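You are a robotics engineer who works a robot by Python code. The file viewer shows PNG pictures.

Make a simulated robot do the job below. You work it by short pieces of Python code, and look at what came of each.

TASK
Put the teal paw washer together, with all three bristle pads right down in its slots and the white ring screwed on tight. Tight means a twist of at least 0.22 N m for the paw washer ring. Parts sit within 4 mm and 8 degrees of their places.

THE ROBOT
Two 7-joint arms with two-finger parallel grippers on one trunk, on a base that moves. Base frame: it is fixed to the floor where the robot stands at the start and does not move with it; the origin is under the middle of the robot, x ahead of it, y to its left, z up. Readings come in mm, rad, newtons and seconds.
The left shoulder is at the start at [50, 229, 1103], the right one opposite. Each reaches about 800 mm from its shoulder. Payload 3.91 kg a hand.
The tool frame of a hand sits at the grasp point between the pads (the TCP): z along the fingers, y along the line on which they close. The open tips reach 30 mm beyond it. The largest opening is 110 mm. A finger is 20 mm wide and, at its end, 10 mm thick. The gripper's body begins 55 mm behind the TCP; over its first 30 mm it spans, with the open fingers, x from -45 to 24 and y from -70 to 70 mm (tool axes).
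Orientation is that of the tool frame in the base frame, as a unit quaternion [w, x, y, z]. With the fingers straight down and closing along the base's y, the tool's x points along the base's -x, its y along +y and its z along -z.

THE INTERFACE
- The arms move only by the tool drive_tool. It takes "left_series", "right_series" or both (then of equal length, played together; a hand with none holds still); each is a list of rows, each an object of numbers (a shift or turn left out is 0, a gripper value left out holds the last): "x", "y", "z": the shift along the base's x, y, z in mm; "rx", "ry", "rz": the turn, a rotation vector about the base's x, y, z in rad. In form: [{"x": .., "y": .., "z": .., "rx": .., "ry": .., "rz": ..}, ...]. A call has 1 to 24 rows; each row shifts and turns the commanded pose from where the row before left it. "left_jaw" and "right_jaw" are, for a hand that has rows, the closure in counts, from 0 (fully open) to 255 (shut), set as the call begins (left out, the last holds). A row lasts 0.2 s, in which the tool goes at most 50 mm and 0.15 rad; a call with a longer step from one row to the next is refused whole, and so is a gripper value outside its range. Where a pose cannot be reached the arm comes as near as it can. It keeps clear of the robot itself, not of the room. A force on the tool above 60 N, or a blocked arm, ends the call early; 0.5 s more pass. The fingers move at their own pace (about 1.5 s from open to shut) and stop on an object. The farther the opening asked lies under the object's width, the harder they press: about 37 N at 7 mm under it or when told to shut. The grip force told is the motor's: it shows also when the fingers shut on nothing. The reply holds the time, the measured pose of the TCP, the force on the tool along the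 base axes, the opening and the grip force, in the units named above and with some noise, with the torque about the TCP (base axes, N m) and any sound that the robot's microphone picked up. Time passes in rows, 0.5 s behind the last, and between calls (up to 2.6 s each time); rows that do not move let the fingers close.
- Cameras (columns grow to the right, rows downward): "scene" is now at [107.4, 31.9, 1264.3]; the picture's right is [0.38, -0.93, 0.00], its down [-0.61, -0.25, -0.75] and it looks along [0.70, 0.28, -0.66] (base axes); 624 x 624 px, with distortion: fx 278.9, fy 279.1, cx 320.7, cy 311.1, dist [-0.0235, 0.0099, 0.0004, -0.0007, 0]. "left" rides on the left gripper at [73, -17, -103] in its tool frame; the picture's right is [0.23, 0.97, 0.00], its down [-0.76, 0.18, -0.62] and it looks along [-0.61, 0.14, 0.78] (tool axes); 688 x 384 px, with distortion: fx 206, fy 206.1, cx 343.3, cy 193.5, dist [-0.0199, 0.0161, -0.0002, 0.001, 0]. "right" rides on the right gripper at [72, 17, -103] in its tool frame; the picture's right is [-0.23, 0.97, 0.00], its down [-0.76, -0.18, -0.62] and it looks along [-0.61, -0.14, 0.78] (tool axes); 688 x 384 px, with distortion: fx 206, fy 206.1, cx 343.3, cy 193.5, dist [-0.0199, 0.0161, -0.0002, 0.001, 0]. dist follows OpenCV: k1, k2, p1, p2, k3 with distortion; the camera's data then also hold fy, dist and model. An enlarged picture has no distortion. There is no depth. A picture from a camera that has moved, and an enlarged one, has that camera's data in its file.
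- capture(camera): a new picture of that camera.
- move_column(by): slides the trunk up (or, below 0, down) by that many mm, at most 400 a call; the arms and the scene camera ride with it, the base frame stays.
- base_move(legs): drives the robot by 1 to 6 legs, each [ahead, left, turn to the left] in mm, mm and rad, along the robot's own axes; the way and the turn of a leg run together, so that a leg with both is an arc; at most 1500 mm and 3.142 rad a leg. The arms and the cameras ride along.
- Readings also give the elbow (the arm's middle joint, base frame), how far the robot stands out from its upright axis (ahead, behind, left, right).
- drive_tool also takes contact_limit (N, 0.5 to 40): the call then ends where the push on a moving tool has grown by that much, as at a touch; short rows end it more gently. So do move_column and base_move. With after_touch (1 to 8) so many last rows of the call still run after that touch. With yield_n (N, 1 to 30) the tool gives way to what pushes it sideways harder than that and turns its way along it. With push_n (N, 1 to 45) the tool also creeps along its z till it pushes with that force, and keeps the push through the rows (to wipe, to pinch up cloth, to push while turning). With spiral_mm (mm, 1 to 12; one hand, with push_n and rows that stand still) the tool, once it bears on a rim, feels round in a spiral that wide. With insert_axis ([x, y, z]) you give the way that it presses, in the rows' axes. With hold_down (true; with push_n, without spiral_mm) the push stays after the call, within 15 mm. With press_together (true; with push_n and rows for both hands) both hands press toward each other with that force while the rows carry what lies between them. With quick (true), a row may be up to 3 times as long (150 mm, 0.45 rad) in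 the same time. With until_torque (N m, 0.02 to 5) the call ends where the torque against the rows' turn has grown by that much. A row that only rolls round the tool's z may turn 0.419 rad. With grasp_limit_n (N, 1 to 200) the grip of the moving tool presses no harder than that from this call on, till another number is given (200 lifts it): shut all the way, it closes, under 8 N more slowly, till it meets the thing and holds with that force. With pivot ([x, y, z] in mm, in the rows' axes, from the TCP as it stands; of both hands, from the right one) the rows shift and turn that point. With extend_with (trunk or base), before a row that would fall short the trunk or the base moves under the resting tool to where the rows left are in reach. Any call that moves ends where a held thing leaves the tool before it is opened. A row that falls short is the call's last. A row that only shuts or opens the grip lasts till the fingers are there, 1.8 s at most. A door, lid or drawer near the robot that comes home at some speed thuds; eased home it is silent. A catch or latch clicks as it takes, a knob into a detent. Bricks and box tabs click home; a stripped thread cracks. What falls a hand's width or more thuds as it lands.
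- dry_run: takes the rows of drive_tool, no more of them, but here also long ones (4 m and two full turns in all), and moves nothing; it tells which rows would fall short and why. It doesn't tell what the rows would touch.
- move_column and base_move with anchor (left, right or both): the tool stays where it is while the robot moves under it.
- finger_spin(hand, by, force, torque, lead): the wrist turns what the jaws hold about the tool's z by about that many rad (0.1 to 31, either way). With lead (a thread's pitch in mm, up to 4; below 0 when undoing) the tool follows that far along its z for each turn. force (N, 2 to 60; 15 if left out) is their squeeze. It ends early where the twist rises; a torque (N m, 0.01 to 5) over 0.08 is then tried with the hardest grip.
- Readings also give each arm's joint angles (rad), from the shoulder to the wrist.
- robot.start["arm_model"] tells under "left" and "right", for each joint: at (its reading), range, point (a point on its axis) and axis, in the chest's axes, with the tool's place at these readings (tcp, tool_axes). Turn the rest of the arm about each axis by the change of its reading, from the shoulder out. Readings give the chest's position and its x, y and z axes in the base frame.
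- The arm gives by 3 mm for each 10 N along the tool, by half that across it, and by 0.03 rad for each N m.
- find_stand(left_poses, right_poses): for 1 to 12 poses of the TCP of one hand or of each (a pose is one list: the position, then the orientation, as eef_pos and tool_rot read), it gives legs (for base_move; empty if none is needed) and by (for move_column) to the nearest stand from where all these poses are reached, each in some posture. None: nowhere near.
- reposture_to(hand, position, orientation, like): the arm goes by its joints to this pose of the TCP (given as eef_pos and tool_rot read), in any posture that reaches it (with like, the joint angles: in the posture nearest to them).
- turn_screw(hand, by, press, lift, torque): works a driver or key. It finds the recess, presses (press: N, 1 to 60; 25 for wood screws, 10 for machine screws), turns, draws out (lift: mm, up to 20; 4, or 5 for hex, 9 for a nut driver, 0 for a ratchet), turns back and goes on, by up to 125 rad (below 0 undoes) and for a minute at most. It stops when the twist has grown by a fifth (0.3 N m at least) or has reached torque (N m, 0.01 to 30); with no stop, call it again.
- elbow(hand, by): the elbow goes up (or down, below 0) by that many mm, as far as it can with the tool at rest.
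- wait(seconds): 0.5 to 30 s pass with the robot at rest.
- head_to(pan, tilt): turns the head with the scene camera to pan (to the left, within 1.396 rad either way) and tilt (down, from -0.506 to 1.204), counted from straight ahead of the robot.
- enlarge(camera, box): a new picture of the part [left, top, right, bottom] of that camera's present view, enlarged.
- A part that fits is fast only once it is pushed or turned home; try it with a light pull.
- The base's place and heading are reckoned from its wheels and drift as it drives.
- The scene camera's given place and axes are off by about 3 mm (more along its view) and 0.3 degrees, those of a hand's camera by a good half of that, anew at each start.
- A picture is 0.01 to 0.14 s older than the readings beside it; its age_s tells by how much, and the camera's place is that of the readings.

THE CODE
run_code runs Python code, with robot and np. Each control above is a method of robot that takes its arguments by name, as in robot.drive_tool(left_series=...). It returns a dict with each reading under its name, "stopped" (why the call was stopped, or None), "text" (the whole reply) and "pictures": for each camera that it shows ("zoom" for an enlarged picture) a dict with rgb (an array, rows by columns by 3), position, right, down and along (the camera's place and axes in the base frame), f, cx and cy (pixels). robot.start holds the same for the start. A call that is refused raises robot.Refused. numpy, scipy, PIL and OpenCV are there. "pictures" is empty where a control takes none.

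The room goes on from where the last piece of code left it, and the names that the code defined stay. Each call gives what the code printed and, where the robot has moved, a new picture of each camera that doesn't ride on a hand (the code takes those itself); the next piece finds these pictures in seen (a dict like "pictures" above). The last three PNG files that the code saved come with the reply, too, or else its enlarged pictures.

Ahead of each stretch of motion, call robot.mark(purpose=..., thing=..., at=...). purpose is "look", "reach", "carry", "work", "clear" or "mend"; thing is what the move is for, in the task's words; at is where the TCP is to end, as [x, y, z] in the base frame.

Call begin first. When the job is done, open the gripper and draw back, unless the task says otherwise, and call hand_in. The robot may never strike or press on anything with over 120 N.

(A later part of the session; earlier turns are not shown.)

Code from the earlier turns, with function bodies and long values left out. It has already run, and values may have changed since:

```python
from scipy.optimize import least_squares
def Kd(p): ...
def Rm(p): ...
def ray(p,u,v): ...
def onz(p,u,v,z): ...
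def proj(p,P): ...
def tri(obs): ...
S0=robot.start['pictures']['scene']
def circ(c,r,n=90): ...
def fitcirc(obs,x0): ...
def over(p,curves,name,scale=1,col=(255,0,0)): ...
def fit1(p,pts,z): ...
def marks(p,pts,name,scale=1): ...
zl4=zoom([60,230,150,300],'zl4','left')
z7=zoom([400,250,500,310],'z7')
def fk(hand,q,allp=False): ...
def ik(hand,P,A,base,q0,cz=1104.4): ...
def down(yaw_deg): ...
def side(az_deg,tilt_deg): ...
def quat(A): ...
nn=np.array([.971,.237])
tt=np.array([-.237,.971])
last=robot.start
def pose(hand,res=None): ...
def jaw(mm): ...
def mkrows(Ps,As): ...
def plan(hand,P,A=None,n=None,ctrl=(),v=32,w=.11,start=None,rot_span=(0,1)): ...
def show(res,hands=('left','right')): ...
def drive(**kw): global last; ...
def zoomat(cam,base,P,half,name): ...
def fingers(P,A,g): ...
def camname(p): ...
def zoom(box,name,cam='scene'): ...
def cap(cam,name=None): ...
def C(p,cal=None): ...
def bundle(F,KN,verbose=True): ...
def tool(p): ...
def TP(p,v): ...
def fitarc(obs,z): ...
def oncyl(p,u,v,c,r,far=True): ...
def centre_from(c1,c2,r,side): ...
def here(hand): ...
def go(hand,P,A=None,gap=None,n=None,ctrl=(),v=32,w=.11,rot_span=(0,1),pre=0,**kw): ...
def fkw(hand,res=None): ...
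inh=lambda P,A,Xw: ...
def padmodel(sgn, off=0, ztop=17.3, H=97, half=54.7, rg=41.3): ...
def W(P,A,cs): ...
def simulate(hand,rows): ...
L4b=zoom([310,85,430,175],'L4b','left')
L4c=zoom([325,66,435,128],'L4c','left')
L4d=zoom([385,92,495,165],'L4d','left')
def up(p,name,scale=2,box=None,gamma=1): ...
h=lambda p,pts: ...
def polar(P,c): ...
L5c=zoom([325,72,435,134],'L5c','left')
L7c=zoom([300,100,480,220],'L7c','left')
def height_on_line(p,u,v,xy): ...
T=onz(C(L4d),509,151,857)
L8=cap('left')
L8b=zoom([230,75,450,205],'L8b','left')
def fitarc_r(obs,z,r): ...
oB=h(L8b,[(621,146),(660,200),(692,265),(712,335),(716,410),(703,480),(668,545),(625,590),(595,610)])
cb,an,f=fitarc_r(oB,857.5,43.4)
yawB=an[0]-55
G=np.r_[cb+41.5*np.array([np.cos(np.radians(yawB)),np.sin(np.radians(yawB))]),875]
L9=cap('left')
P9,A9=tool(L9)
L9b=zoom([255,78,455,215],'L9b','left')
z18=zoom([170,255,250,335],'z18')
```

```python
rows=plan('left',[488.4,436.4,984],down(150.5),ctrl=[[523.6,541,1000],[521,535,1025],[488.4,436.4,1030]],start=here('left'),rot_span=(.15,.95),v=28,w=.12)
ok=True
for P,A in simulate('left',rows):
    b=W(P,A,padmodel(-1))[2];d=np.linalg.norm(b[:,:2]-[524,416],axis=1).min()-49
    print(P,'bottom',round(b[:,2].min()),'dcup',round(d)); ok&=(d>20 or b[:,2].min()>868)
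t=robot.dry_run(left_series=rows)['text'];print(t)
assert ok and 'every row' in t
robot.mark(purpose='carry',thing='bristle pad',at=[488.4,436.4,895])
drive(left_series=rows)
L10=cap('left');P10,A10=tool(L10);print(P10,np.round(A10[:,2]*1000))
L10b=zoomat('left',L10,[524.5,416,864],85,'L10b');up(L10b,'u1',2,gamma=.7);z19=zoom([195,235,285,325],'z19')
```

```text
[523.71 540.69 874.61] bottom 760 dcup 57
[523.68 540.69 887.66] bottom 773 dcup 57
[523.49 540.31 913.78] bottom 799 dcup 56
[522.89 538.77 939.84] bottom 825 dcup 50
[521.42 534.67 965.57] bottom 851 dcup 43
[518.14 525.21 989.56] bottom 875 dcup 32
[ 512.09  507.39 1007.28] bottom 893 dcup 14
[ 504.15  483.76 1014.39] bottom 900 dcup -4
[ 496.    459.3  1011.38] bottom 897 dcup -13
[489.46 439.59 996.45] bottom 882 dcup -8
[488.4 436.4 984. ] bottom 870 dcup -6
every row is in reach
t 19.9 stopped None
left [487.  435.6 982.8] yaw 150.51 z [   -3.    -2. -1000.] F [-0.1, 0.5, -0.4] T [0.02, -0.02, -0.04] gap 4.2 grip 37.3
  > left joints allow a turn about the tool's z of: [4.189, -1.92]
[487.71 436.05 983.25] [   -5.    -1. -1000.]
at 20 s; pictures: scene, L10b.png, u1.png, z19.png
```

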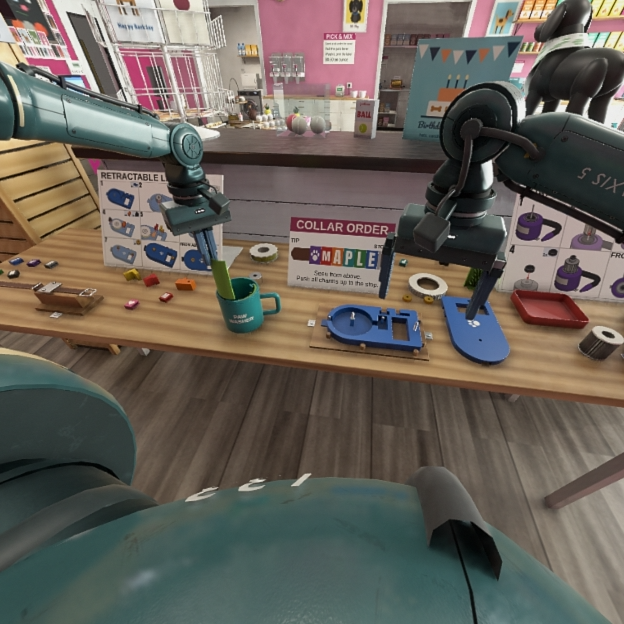

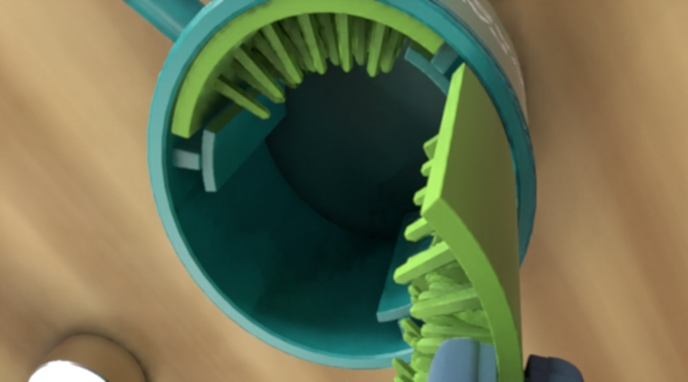

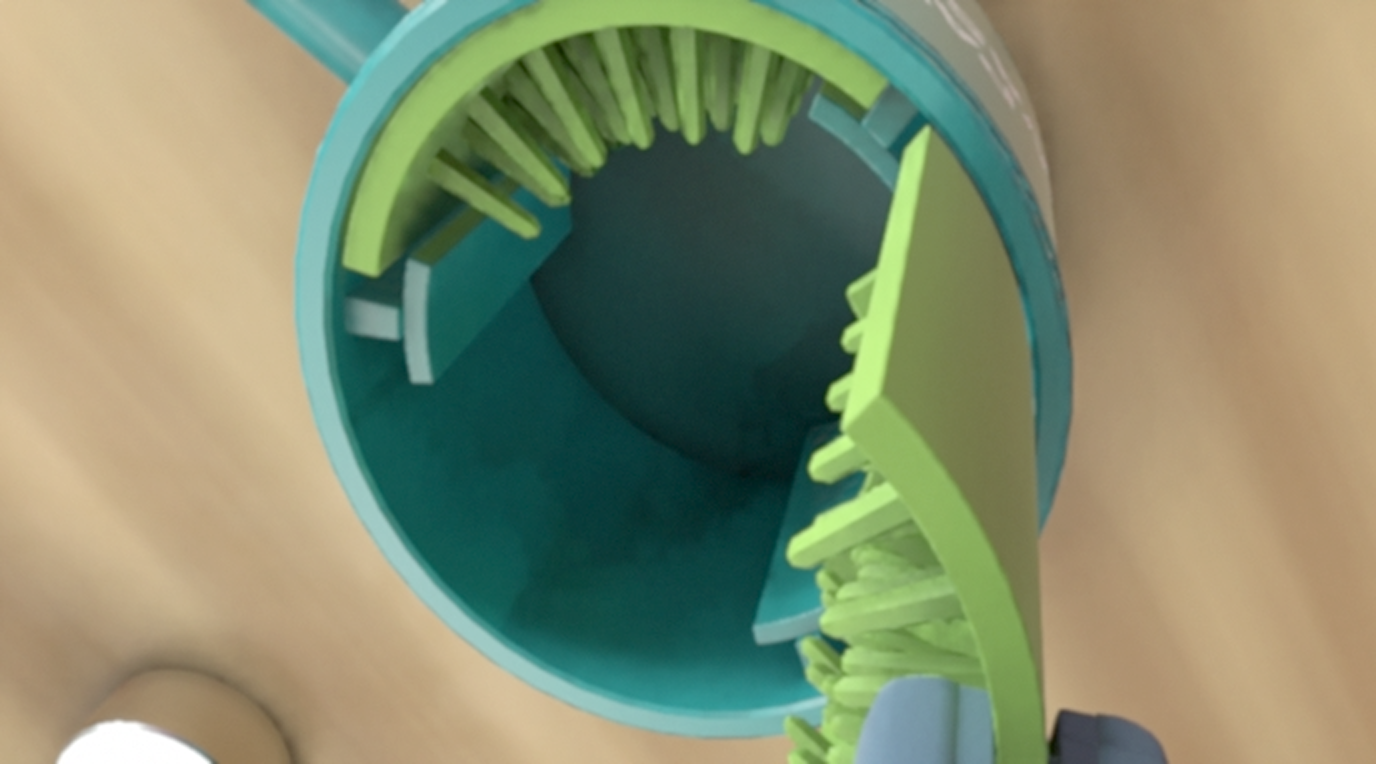

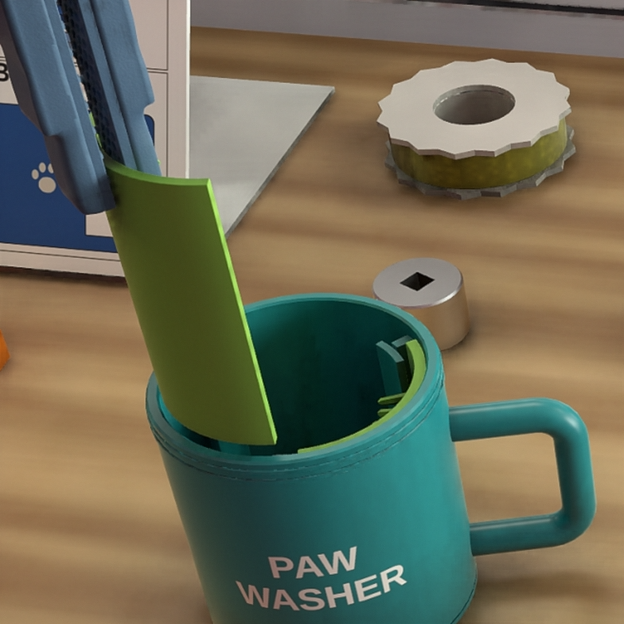

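```python
out10=h(L10b,[(425,3),(355,78),(312,175),(295,290),(310,410),(360,520),(440,618),(550,695),(660,731),(760,737),(1040,530),(1065,460),(1072,380)])
in10=h(L10b,[(410,80),(355,165),(332,290),(348,420),(400,530),(490,630),(600,688),(720,710),(800,703),(890,84),(780,10)])
for zz in (862,863.5,865):print(zz,fitarc(out10,zz)[0],fitarc(in10,zz)[0])
c10=fitarc(out10,863.5)[0]
print('stem near',[polar(onz(C(p),u,v,856),c10) for p,u,v in h(L10b,[(862,122),(886,146),(890,88),(915,112)])])
print('stem right',[polar(onz(C(p),u,v,856),c10) for p,u,v in h(L10b,[(398,306),(399,340),(346,299),(347,332)])])
print('flange right',[polar(onz(C(p),u,v,856),c10) for p,u,v in h(L10b,[(406,260),(412,382),(754,627),(756,644)])])
zb=P10[2]-113.4
pb=h(L10b,[(928,125),(975,185),(1005,245),(1027,320)])
print([polar(onz(C(p),u,v,zb),c10) for p,u,v in pb])
print([polar(inh(P10,A10,onz(C(p),u,v,zb)),np.array([0,-41.5])) for p,u,v in pb])
print('corner tri',tri([(C(L10b),463.7,62.2),(C(z19),275,444)]),zb)
print('axis bottom',P10+A10@[0,-41.5,113.4])
```

```text
862 [523.2  417.23  49.86] [523.6  417.41  45.29]
863.5 [522.83 416.86  49.53] [523.23 417.04  44.98]
865 [522.46 416.5   49.19] [522.86 416.67  44.68]
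stem near [(37.7, -144.3), (37.6, -150.2), (42.7, -145.1), (42.8, -150.3)]
stem right [(38.8, -29.0), (38.9, -22.7), (45.3, -28.3), (45.5, -23.0)]
flange right [(38.3, -37.9), (38.1, -14.8), (36.0, 80.9), (38.6, 80.5)]
[(44.8, -151.3), (44.9, -161.8), (44.8, -171.2), (44.6, 177.3)]
[(44.6, 33.6), (45.0, 44.1), (45.1, 53.5), (45.2, 64.9)]
corner tri (array([483.79, 395.26, 869.19]), [0.24, 0.24]) 869.8488958450464
axis bottom [523.37 415.6  869.7 ]
at 20 s; pictures: none, as the robot has not moved
```

```python
drive(left_series=[dict(x=1.7,y=1.4,z=-1,rz=-.026),dict(z=-4),dict(z=-4.5)],contact_limit=4)
L11=cap('left');P11,A11=tool(L11);print(P11,np.round(A11[:,2]*1000))
L11b=zoomat('left',L11,[520,410,864],92,'L11b');up(L11b,'u1',2,gamma=.7);z20=zoom([195,245,285,335],'z20')
```

```text
t 20.9 stopped None
left [490.1 436.8 973.3] yaw 149.08 z [    4.     0. -1000.] F [0.3, -0.1, 0.1] T [-0.04, -0.05, 0.05] gap 4.2 grip 37.3
  > left joints allow a turn about the tool's z of: [4.189, -2.094]
[490.2  436.95 974.16] [    3.     3. -1000.]
at 21 s; pictures: scene, L11b.png, u1.png, z20.png
```

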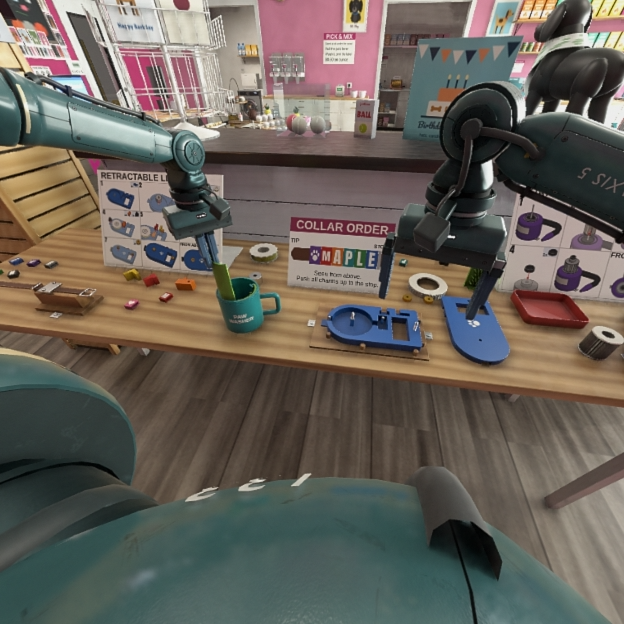

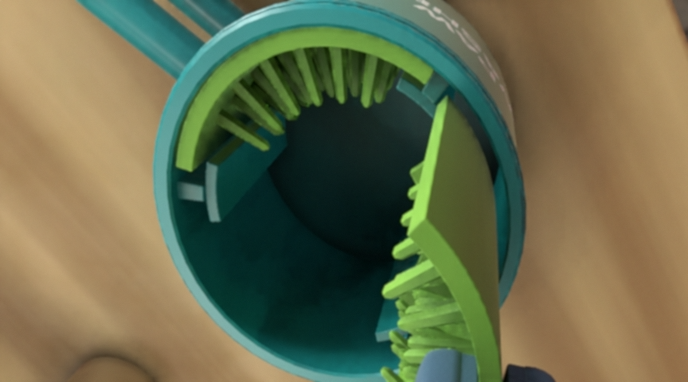

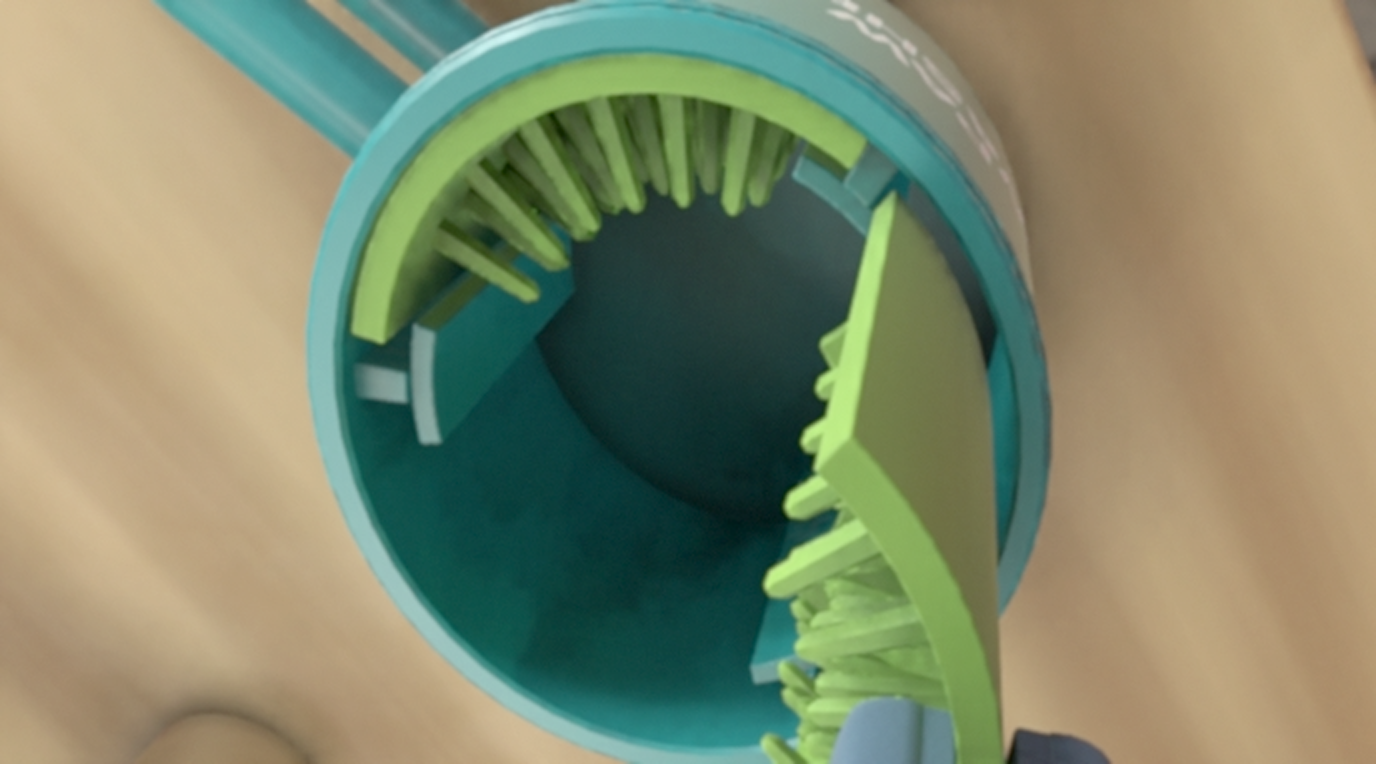

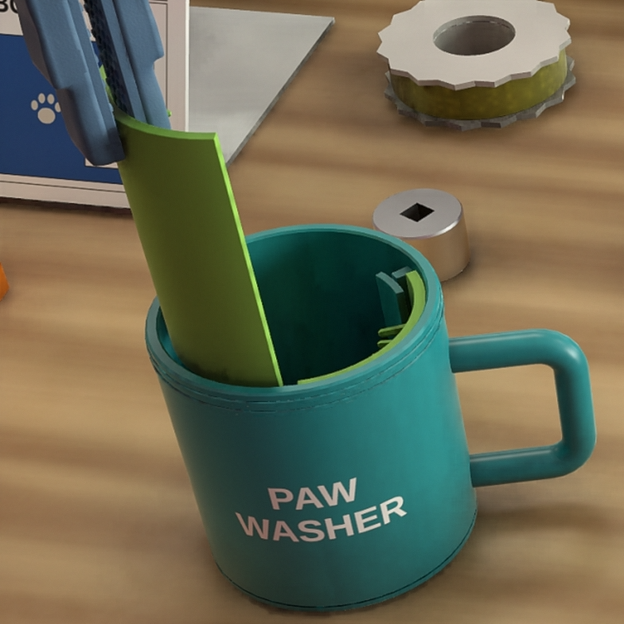

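```python
in11=h(L11b,[(660,51),(540,68),(440,135),(370,230),(338,350),(348,470),(400,585),(490,675),(610,733),(720,748),(1010,510),(1019,420),(1000,320),(950,230),(868,140),(770,79)])
c11,_,f=fitarc(in11,863.5);print(c11,f)
print('stem near',[polar(onz(C(p),u,v,856),c11) for p,u,v in h(L11b,[(846,183),(870,206),(870,148),(897,172)])])
print('stem right',[polar(onz(C(p),u,v,856),c11) for p,u,v in h(L11b,[(406,371),(407,403),(356,364),(357,396)])])
zb=P11[2]-113.6
pb=h(L11b,[(894,193),(935,245),(968,305),(987,365)])
print([polar(onz(C(p),u,v,zb),c11) for p,u,v in pb])
print([polar(inh(P11,A11,onz(C(p),u,v,zb)),np.array([0,-41.5])) for p,u,v in pb])
print('axis bottom',P11+A11@[0,-39.6,113.4], 'top',P11+A11@[0,-41.5,17])
```

```text
[523.39 417.21  45.4 ] [ 0.35  0.15 -0.63 -0.61 -0.22  0.48  0.94  0.36 -0.48 -0.71 -0.05  0.33
  0.42 -0.2  -0.21  0.08]
stem near [(38.5, -144.6), (38.4, -150.5), (43.5, -144.9), (43.6, -150.5)]
stem right [(38.5, -30.0), (38.6, -23.7), (45.1, -29.4), (45.3, -24.0)]
[(42.3, -151.6), (42.3, -162.1), (42.5, -173.2), (42.5, 176.2)]
[(44.3, 33.9), (44.7, 43.9), (45.1, 54.4), (45.4, 64.3)]
axis bottom [524.58 416.91 860.83] top [525.88 415.69 957.23]
at 21 s; pictures: none, as the robot has not moved
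```

```python
rows=[dict(x=-.7,y=.3,z=-1),dict(z=-2),dict(z=-3),dict(z=-4)]+[dict(z=-69/7,ry=-.0133/7,rx=-.009/7,x=-1.5/7,y=1/7)]*7
drive(left_series=rows,contact_limit=4)
L12=cap('left');P12,A12=tool(L12);print(P12,np.round(A12[:,2]*1000))
if last['stopped'] is None and P12[2]<898:
    robot.mark(purpose='clear',thing='bristle pad',at=[float(v) for v in P12])
    drive(left_series=[{'z':0}],left_jaw=jaw(26))
L12=cap('left');L12b=zoomat('left',L12,[520,412,864],115,'L12b');up(L12b,'u1',2,gamma=.7);z21=zoom([205,265,290,340],'z21')
```

```text
t 22.2 stopped stopped in row 4 (left hand): the force on the tool changed by as much as was asked; the commanded pose now lies on the row's line, as far along as the tool got
left [487.8 437.  972.2] yaw 149.08 z [    4.     0. -1000.] F [0.0, -0.1, -0.4] T [0.01, 0.0, 0.0] gap 4.2 grip 36.9
  > left joints allow a turn about the tool's z of: [4.189, -2.094]
  > stopped in row 4 (left hand): the force on the tool changed by as much as was asked; the commanded pose now lies on the row's line, as far along as the tool got
[488.29 436.12 973.08] [    5.     2. -1000.]
at 22 s; pictures: scene, L12b.png, u1.png, z21.png
```

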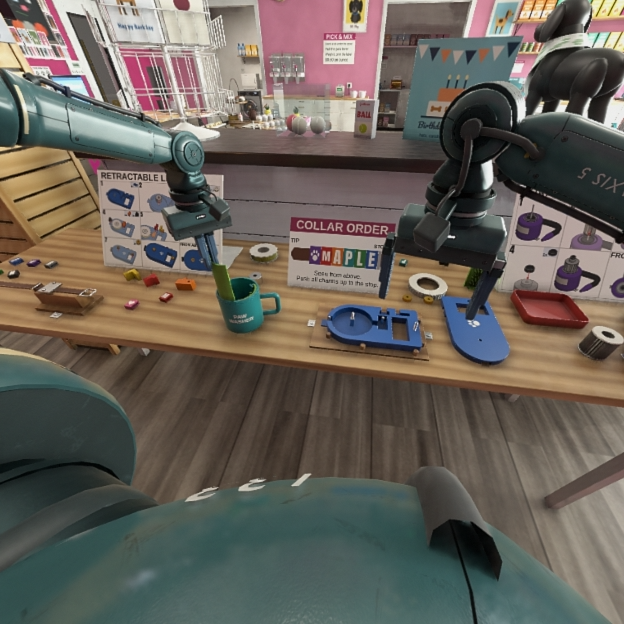

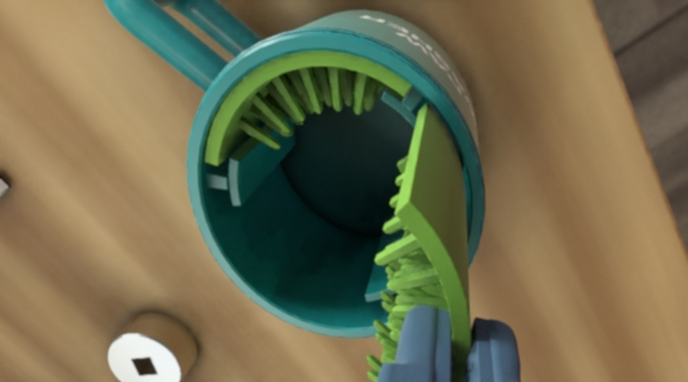

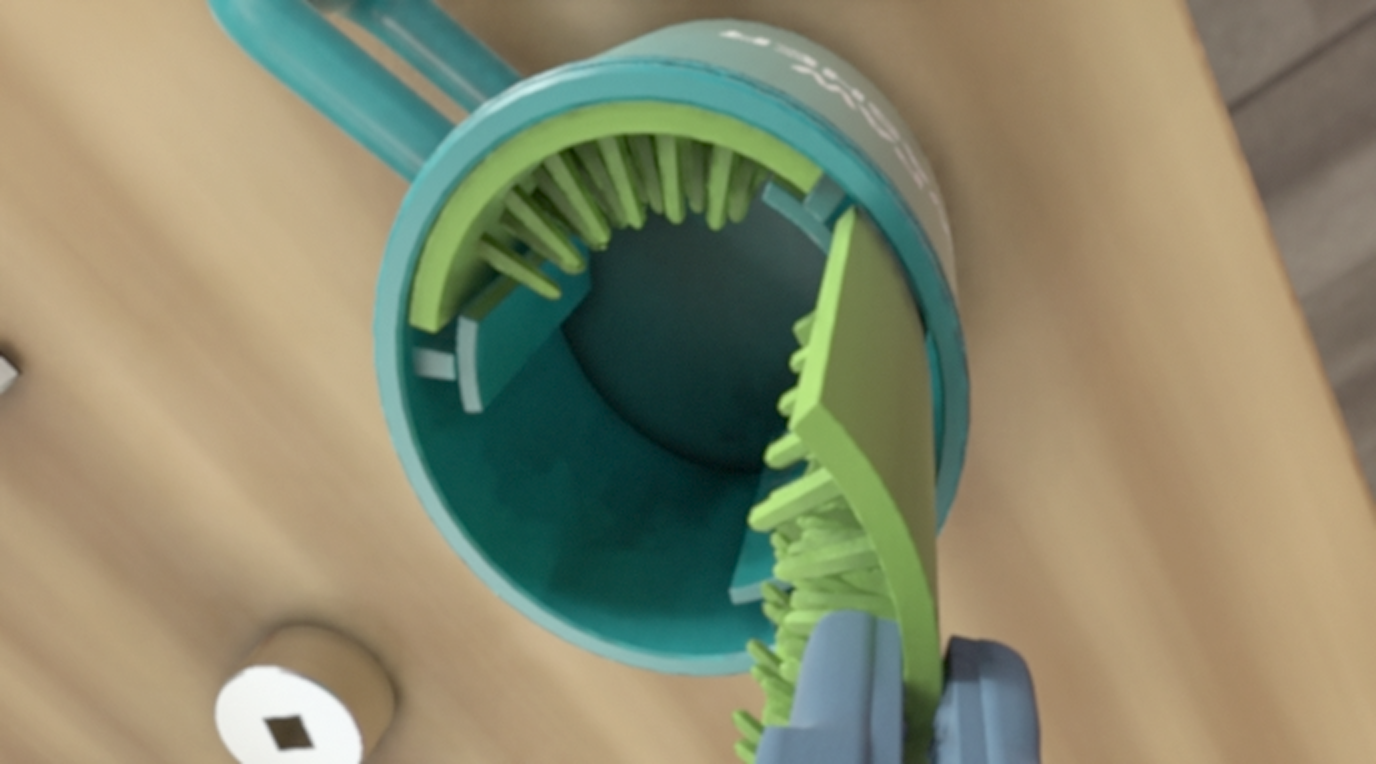

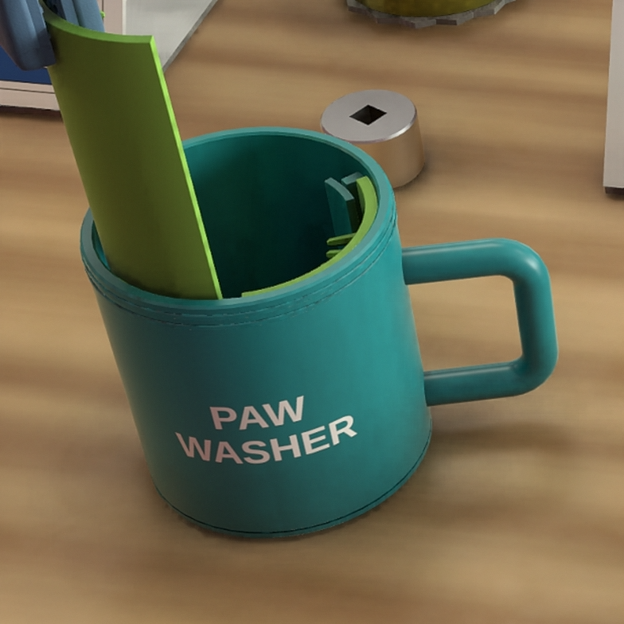

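```python
L12c=zoom([300,62,390,112],'L12c','left');up(L12c,'u1',2,gamma=.7)
in12=h(L12b,[(660,100),(560,116),(480,168),(428,243),(405,340),(413,440),(455,535),(530,608),(620,648),(700,658),(940,470),(944,400),(930,330),(885,240),(825,171),(745,121)])
c12,_,f=fitarc(in12,863.5);print(c12,f)
print('stem near',[polar(onz(C(p),u,v,857),c12) for p,u,v in h(L12b,[(804,204),(826,224),(825,175),(847,195)])])
print('stem right',[polar(onz(C(p),u,v,857),c12) for p,u,v in h(L12b,[(454,354),(455,380),(414,348),(415,374)])])
print('flange',[polar(onz(C(p),u,v,857),c12) for p,u,v in h(L12b,[(729,589),(732,603),(458,317),(466,412),(772,182)])])
zb=P12[2]-113.6
pb=h(L12b,[(852,206),(885,248),(912,300),(925,345)])
print([polar(onz(C(p),u,v,zb),c12) for p,u,v in pb])
print([polar(inh(P12,A12,onz(C(p),u,v,zb)),np.array([0,-41.5])) for p,u,v in pb])
print('padA',[polar(onz(C(p),u,v,861.5),c12) for p,u,v in h(L12b,[(410,323),(436,333),(806,192),(823,171)])])
z22=zoom([205,255,255,310],'z22')
```

```text
[523.11 416.97  45.47] [ 0.69  0.22 -0.36 -0.75 -0.9  -0.03  1.07  0.87 -0.17 -0.8   0.16 -0.03
 -0.28 -0.38  0.14  0.53]
stem near [(38.9, -143.6), (38.8, -150.0), (44.2, -144.2), (44.2, -149.8)]
stem right [(38.5, -31.4), (38.5, -24.9), (45.0, -30.6), (45.2, -25.1)]
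flange [(33.9, 81.4), (36.8, 81.2), (38.4, -40.6), (37.5, -16.9), (38.9, -135.2)]
[(43.9, -151.6), (43.9, -161.7), (43.8, -173.2), (43.5, 177.2)]
[(44.3, 33.6), (44.6, 43.7), (45.0, 54.9), (45.0, 64.2)]
padA [(44.6, -37.5), (40.4, -37.4), (41.3, -142.4), (45.1, -143.2)]
at 22 s; pictures: L12c.png, u1.png, z22.png
```

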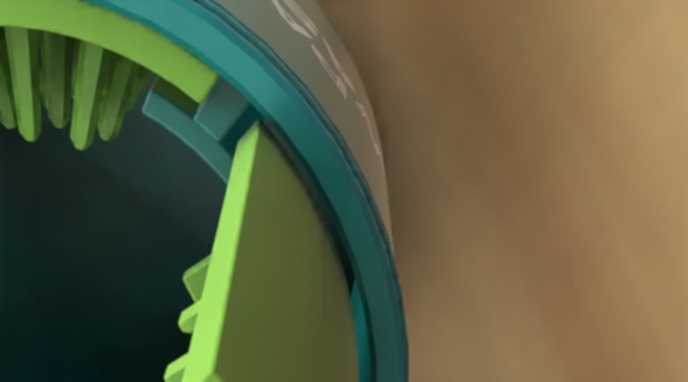

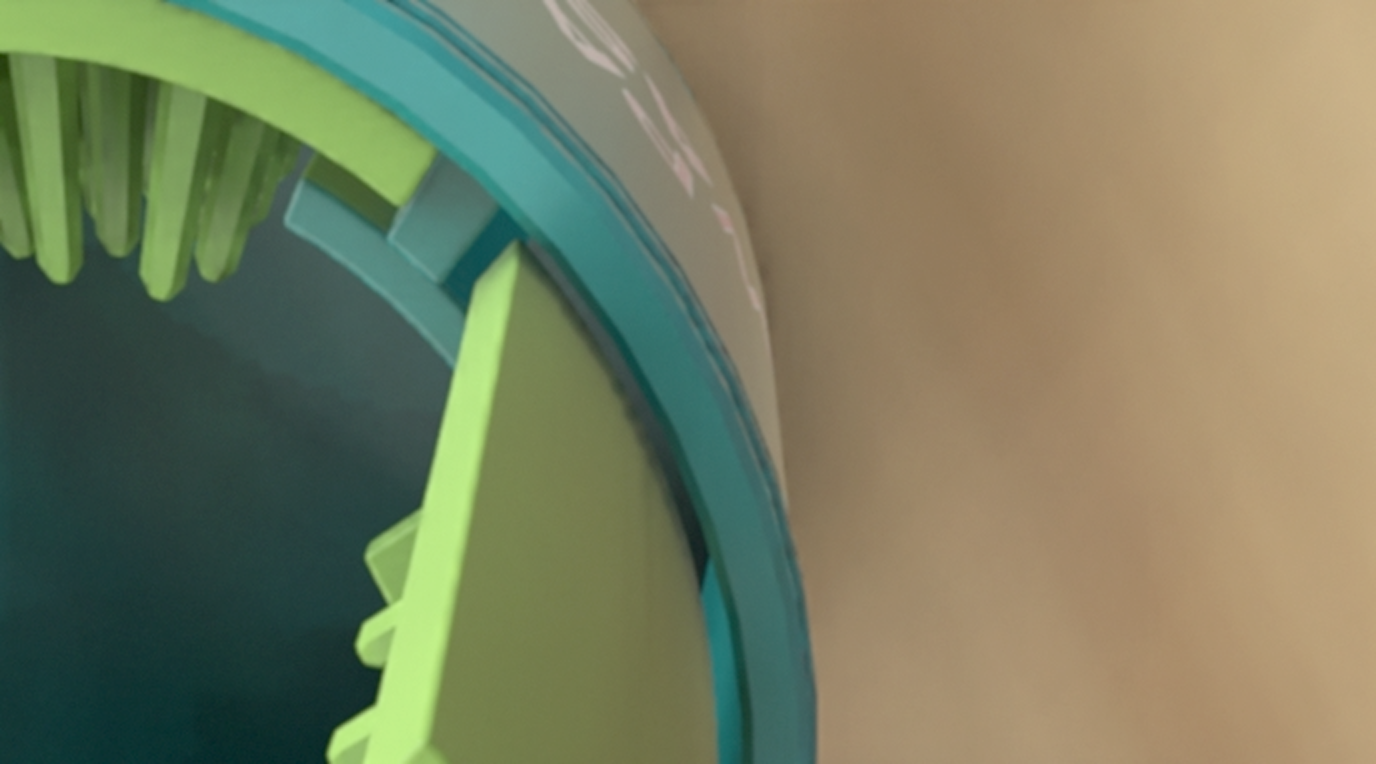

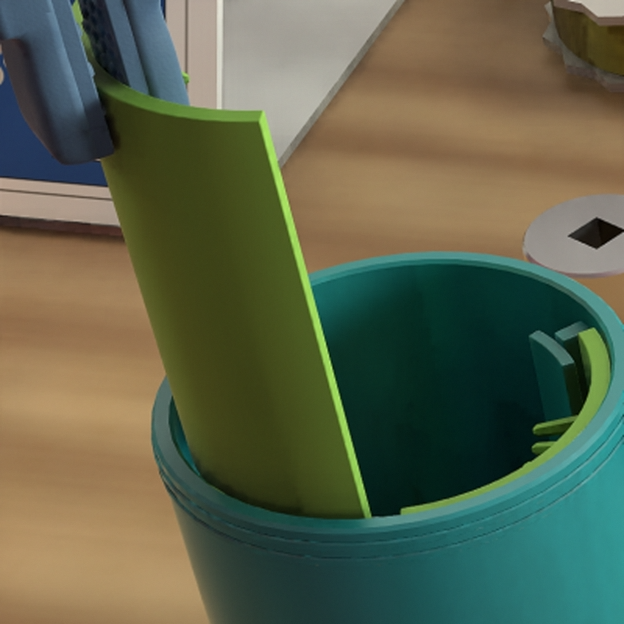

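```python
from scipy.ndimage import map_coordinates, gaussian_filter
def snap(p,curve,w=8,chan=None,sign=0):
    im=gaussian_filter(p['rgb'].astype(float),(1,1,0));q=proj(C(p),curve);t=np.gradient(q,axis=0);t/=np.linalg.norm(t,axis=1)[:,None];n=np.c_[-t[:,1],t[:,0]]
    s=np.arange(-w,w+.01,.25);out=[]
    for a,b in zip(q,n):
        xy=a+s[:,None]*b
        if xy.min()<1 or xy[:,0].max()>im.shape[1]-2 or xy[:,1].max()>im.shape[0]-2: continue
        pr=np.stack([map_coordinates(im[...,c],[xy[:,1],xy[:,0]],order=3,prefilter=False) for c in range(3)],1)
        if chan is None: g=np.linalg.norm(np.gradient(pr,axis=0),axis=1)
        else:
            g=np.gradient(pr@np.array(chan,float));g=np.abs(g) if sign==0 else g*sign
        i=g.argmax()
        if 0<i<len(s)-1: out.append((p,*xy[i]))
    return out
def arc(c,r,z,a0,a1,n=25):
    t=np.radians(np.linspace(a0,a1,n));return np.c_[c[0]+r*np.cos(t),c[1]+r*np.sin(t),np.full(n,z)]
cs=np.array([524.47,416.99])
ins=snap(z22,arc(cs,45.2,863.5,15,80),7,(0,1,1),0)+snap(z22,arc(cs,45.2,863.5,135,280,40),7,(0,-.5,1),0)
cs_,_,f=fitarc(ins,863.5);print(cs_,np.std(f))
o=C(z22)['position'];dv=cs_[:2]-o[:2];dist=np.linalg.norm(dv);a0=np.arctan2(dv[1],dv[0])
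at=a0+np.pi/2+np.arcsin(43.4/dist);print('tangent angle',np.degrees(at))
line=np.c_[np.tile(cs_[:2]+43*np.array([np.cos(at),np.sin(at)]),(9,1)),np.linspace(868,938,9)]
sil=snap(z22,line,14,(0,1,-1))
for p,u,v in sil:
    _,d=ray(C(p),u,v);print(round(u),round(v),round(dist*np.sin(np.arctan2(d[1],d[0])-a0),2))
marks(z22,[x[1:] for x in ins+sil],'m0',2)
print('foot',[polar(onz(C(L4d),u,v,zz),cb) for u,v,zz in ((334,47,761),(349,72,764),(302,104,764),(271,215,764),(294,244,764),(269,263,761))])
inh_=snap(L12b,arc(c12,45.2,863.5,-140,75,50),4,(0,-.3,1))+snap(L12b,arc(c12,45.2,863.5,155,205,12),3,(0,0,1))
cc,_,f=fitarc(inh_,863.5);print(cc,f)
marks(L12b,[x[1:] for x in inh_],'m1',2)
```

```text
[524.36 417.1   45.01] 0.6058266017278042
tangent angle 136.84377921342244
180 419 43.34
169 385 43.39
158 350 43.43
148 315 43.48
136 279 43.56
125 242 43.61
114 205 43.65
102 167 43.73
106 123 40.64
foot [(40.3, 154.9), (39.7, 143.7), (25.4, 143.4), (26.7, 62.1), (40.4, 61.6), (43.2, 49.4)]
[523.08 416.16  45.33] [-0.12 -0.18  0.11 -0.08 -0.06 -0.09 -0.22 -0.1  -0.04 -0.24 -0.41 -0.5
 -0.52  0.29  0.37  0.29  0.21  0.29  0.1   0.18  0.16  0.13  0.11  0.07
  0.14 -0.01  0.05  0.    0.05  0.11  0.15  0.2   0.14  0.39 -0.55 -0.3
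  0.17 -0.45 -0.53 -0.61  0.54  0.56  0.58 -0.41 -0.39 -0.37 -0.27  0.14
  0.3   0.31  0.31]
at 22 s; pictures: m0.png, m1.png
```

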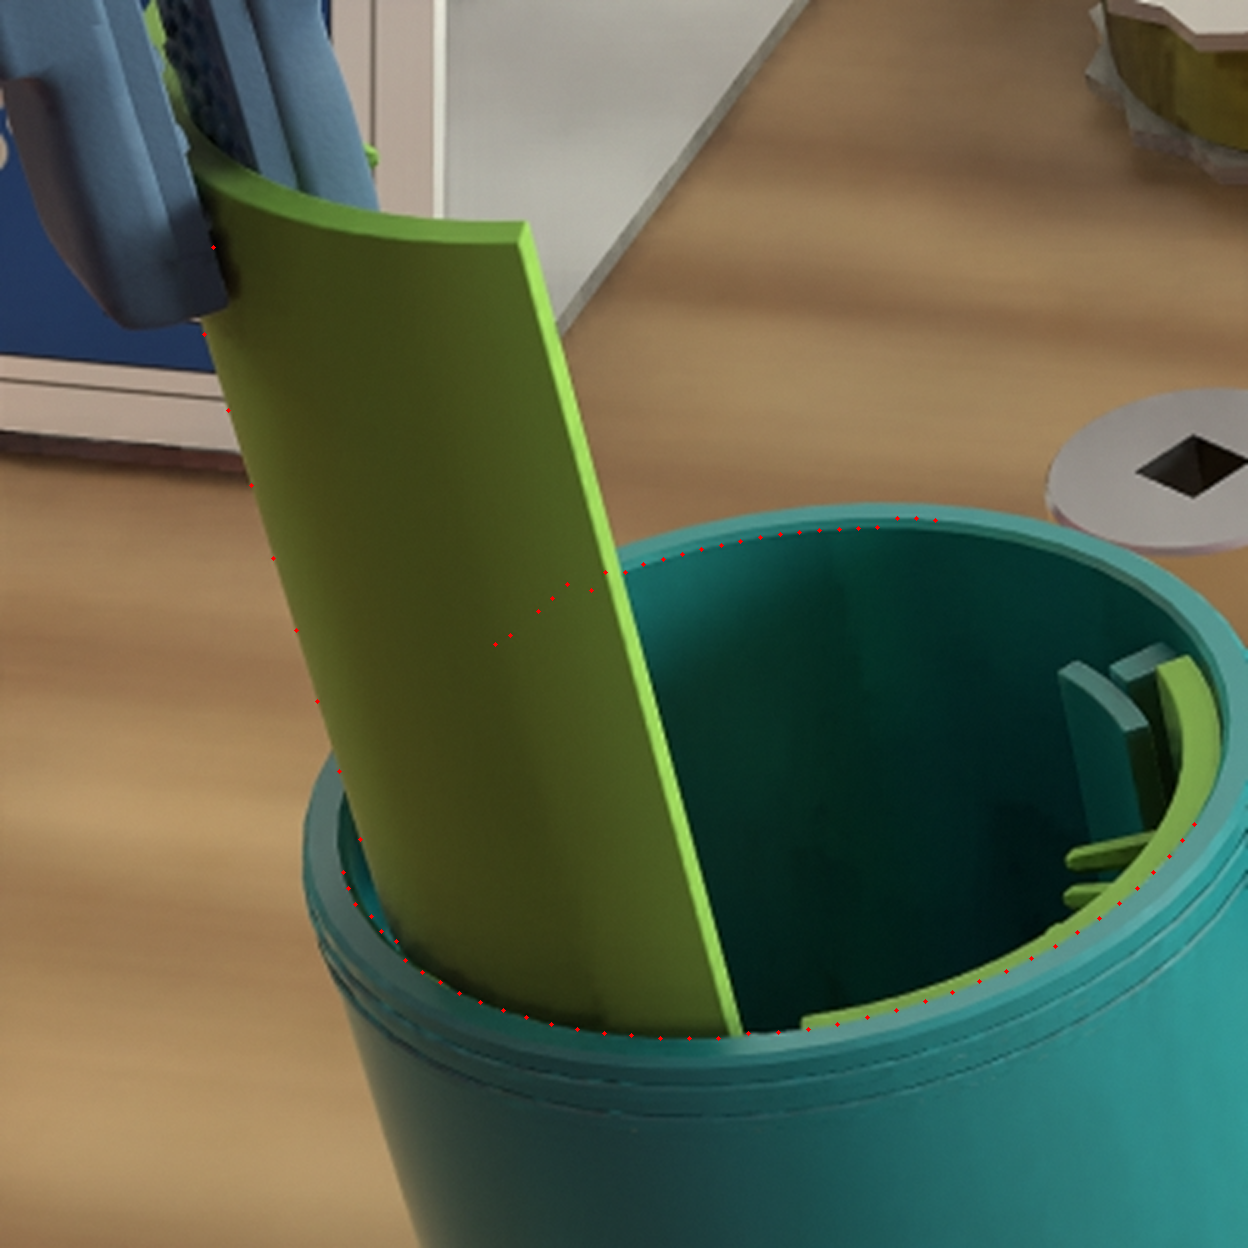

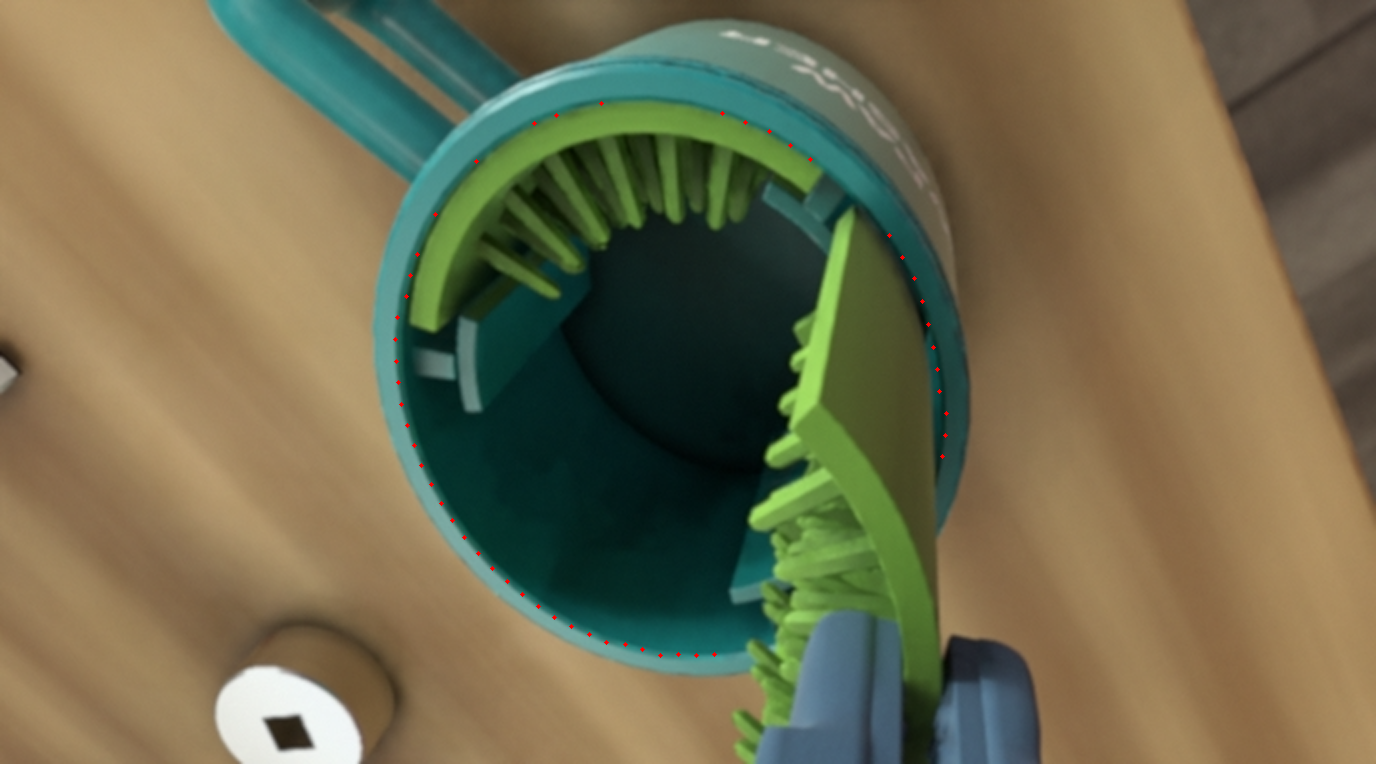

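```python
rows=[dict(x=-.5,y=.5,z=-.5),dict(z=-1.5),dict(z=-2),dict(z=-4)]+[dict(z=-69.5/7)]*7
drive(left_series=rows,contact_limit=4)
L13=cap('left');P13,A13=tool(L13);print(P13,np.round(A13[:,2]*1000))
if last['stopped'] is None and P13[2]<898:
    robot.mark(purpose='clear',thing='bristle pad',at=[float(v) for v in P13])
    drive(left_series=[{'z':0}],left_jaw=jaw(26))
L13=cap('left');L13b=zoomat('left',L13,[520,412,864],115,'L13b');up(L13b,'u1',2,gamma=.7);z23=zoom([205,265,290,340],'z23')
```

```text
t 26.2 stopped None
left [487.9 439.3 895.5] yaw 149.08 z [    4.     0. -1000.] F [-0.4, 0.7, 0.0] T [-0.01, -0.02, 0.01] gap 4.2 grip 36.9
  > left joints allow a turn about the tool's z of: [4.189, -2.094]
[488.1  438.75 895.21] [    4.     2. -1000.]
t 27.0 stopped None
left [488.  439.3 895.6] yaw 149.08 z [    4.     0. -1000.] F [-0.3, 0.0, -0.2] T [0.03, 0.02, 0.0] gap 26.3 grip 0.0
  > left joints allow a turn about the tool's z of: [4.189, -2.094]
at 27 s; pictures: scene, L13b.png, u1.png, z23.png
```

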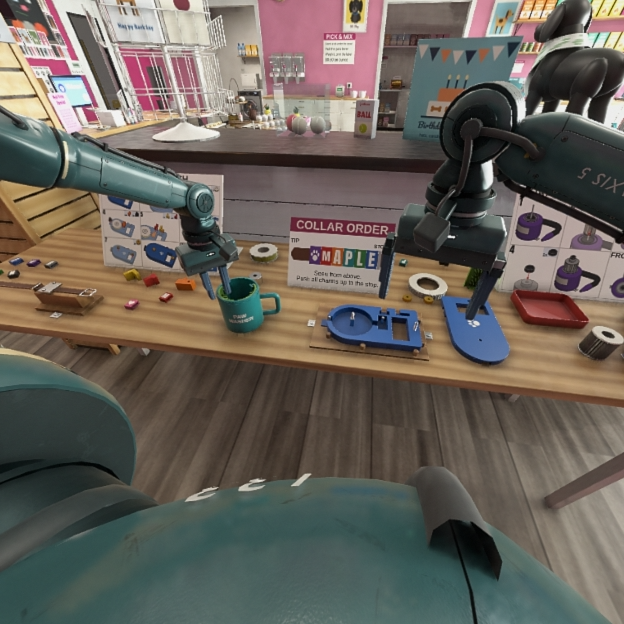

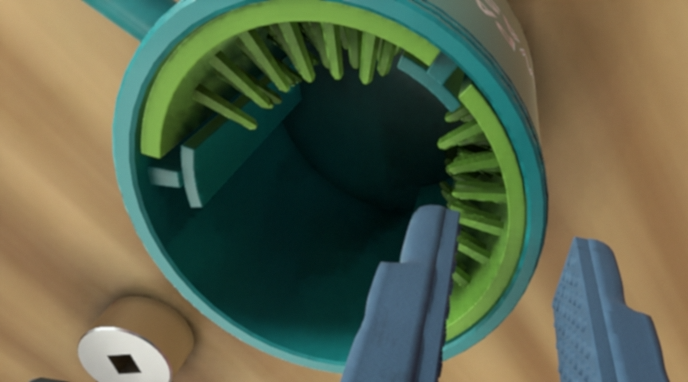

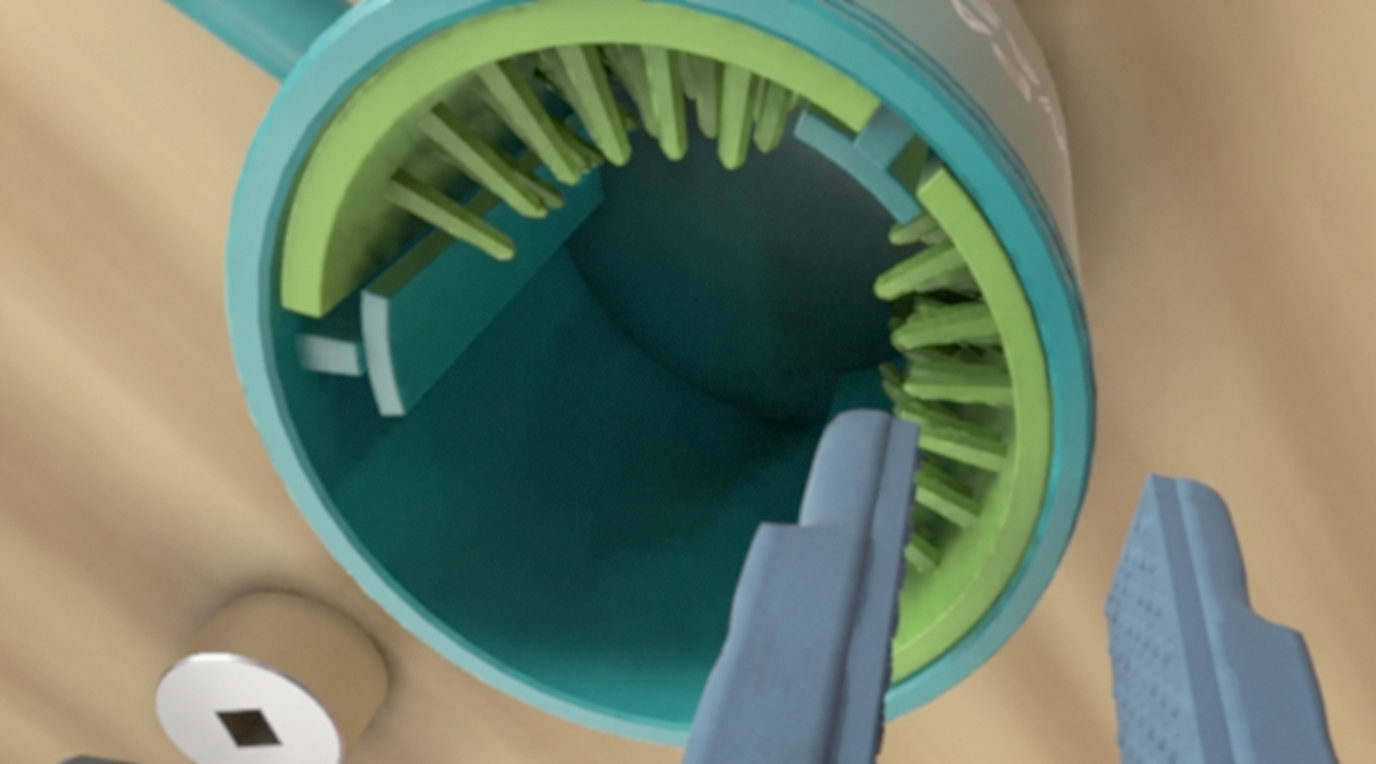

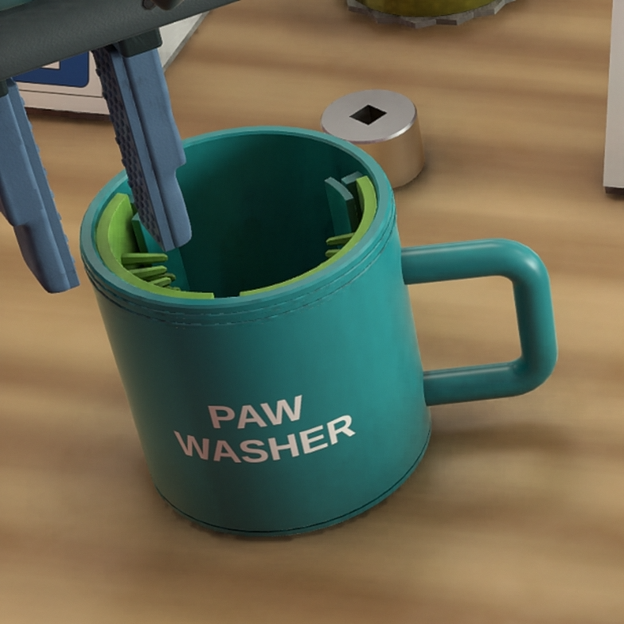

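```python
NT=lambda P:(round(float(nn@P[:2])),round(float(tt@P[:2])))
for nm,pp in dict(Cbot=(z7,393,350),edge1=(S0,0,326),edge2=(S0,300,364),edge3=(S0,620,400),signL=(S0,288,286),signR=(S0,380,293),leashsignR=(S0,222,276),vacsignL=(z7,604,385),Cbot2=(zl4,372,84)).items():
    P=onz(C(pp[0]),pp[1],pp[2],760);print(nm,P,NT(P))
rp=[(z7,*q) for q in [(52,322),(80,282),(140,270),(210,281),(270,317),(293,358),(270,392),(205,404),(130,389),(75,357)]]
ri=[(z7,*q) for q in [(103,323),(120,302),(160,296),(205,306),(237,330),(242,352),(222,370),(185,375),(140,364),(112,344)]]
for zz in (774,778,782):print('ring',zz,fitarc(rp,zz)[0],fitarc(ri,zz)[0])
print('ring bottom',fitarc([(z7,*q) for q in [(48,352),(70,391),(110,414),(140,424),(215,433),(255,423),(280,400),(286,384)]],760)[0])
for q in ((195,245),(368,288)):P=onz(C(zl4),*q,857);print(P,NT(P))
print('cup',NT(np.array([524,417])))
print('handle',tri([(C(z23),535,252),(C(L4b),80,228)]), onz(C(L4b),80,228,840))
z24=zoom([280,205,410,305],'z24');z25=zoom([404,268,452,304],'z25')
```

```text
Cbot [ 908.99 -113.84  760.  ] (856, -326)
edge1 [264.75 993.16 760.  ] (492, 902)
edge2 [450.46 221.79 760.  ] (490, 109)
edge3 [ 613.37 -418.78  760.  ] (496, -552)
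signL [703.95 382.33 760.  ] (774, 204)
signR [776.42 115.35 760.  ] (781, -72)
leashsignR [672.06 602.01 760.  ] (795, 425)
vacsignL [ 917.25 -209.06  760.  ] (841, -420)
Cbot2 [ 887.71 -176.32  760.  ] (820, -382)
ring 774 [859.8   -9.25  55.96] [859.48  -9.75  33.02]
ring 778 [853.61  -8.91  55.51] [853.29  -9.4   32.75]
ring 782 [847.42  -8.57  55.05] [847.11  -9.06  32.48]
ring bottom [855.8   -9.61  56.44]
[ 884.46 -176.79  857.  ] (817, -381)
[ 911.29 -113.59  857.  ] (858, -326)
cup (608, 281)
handle (array([574.43, 340.08, 832.75]), [2.07, 2.07]) [569.18 341.69 840.  ]
at 27 s; pictures: z24.png, z25.png
```

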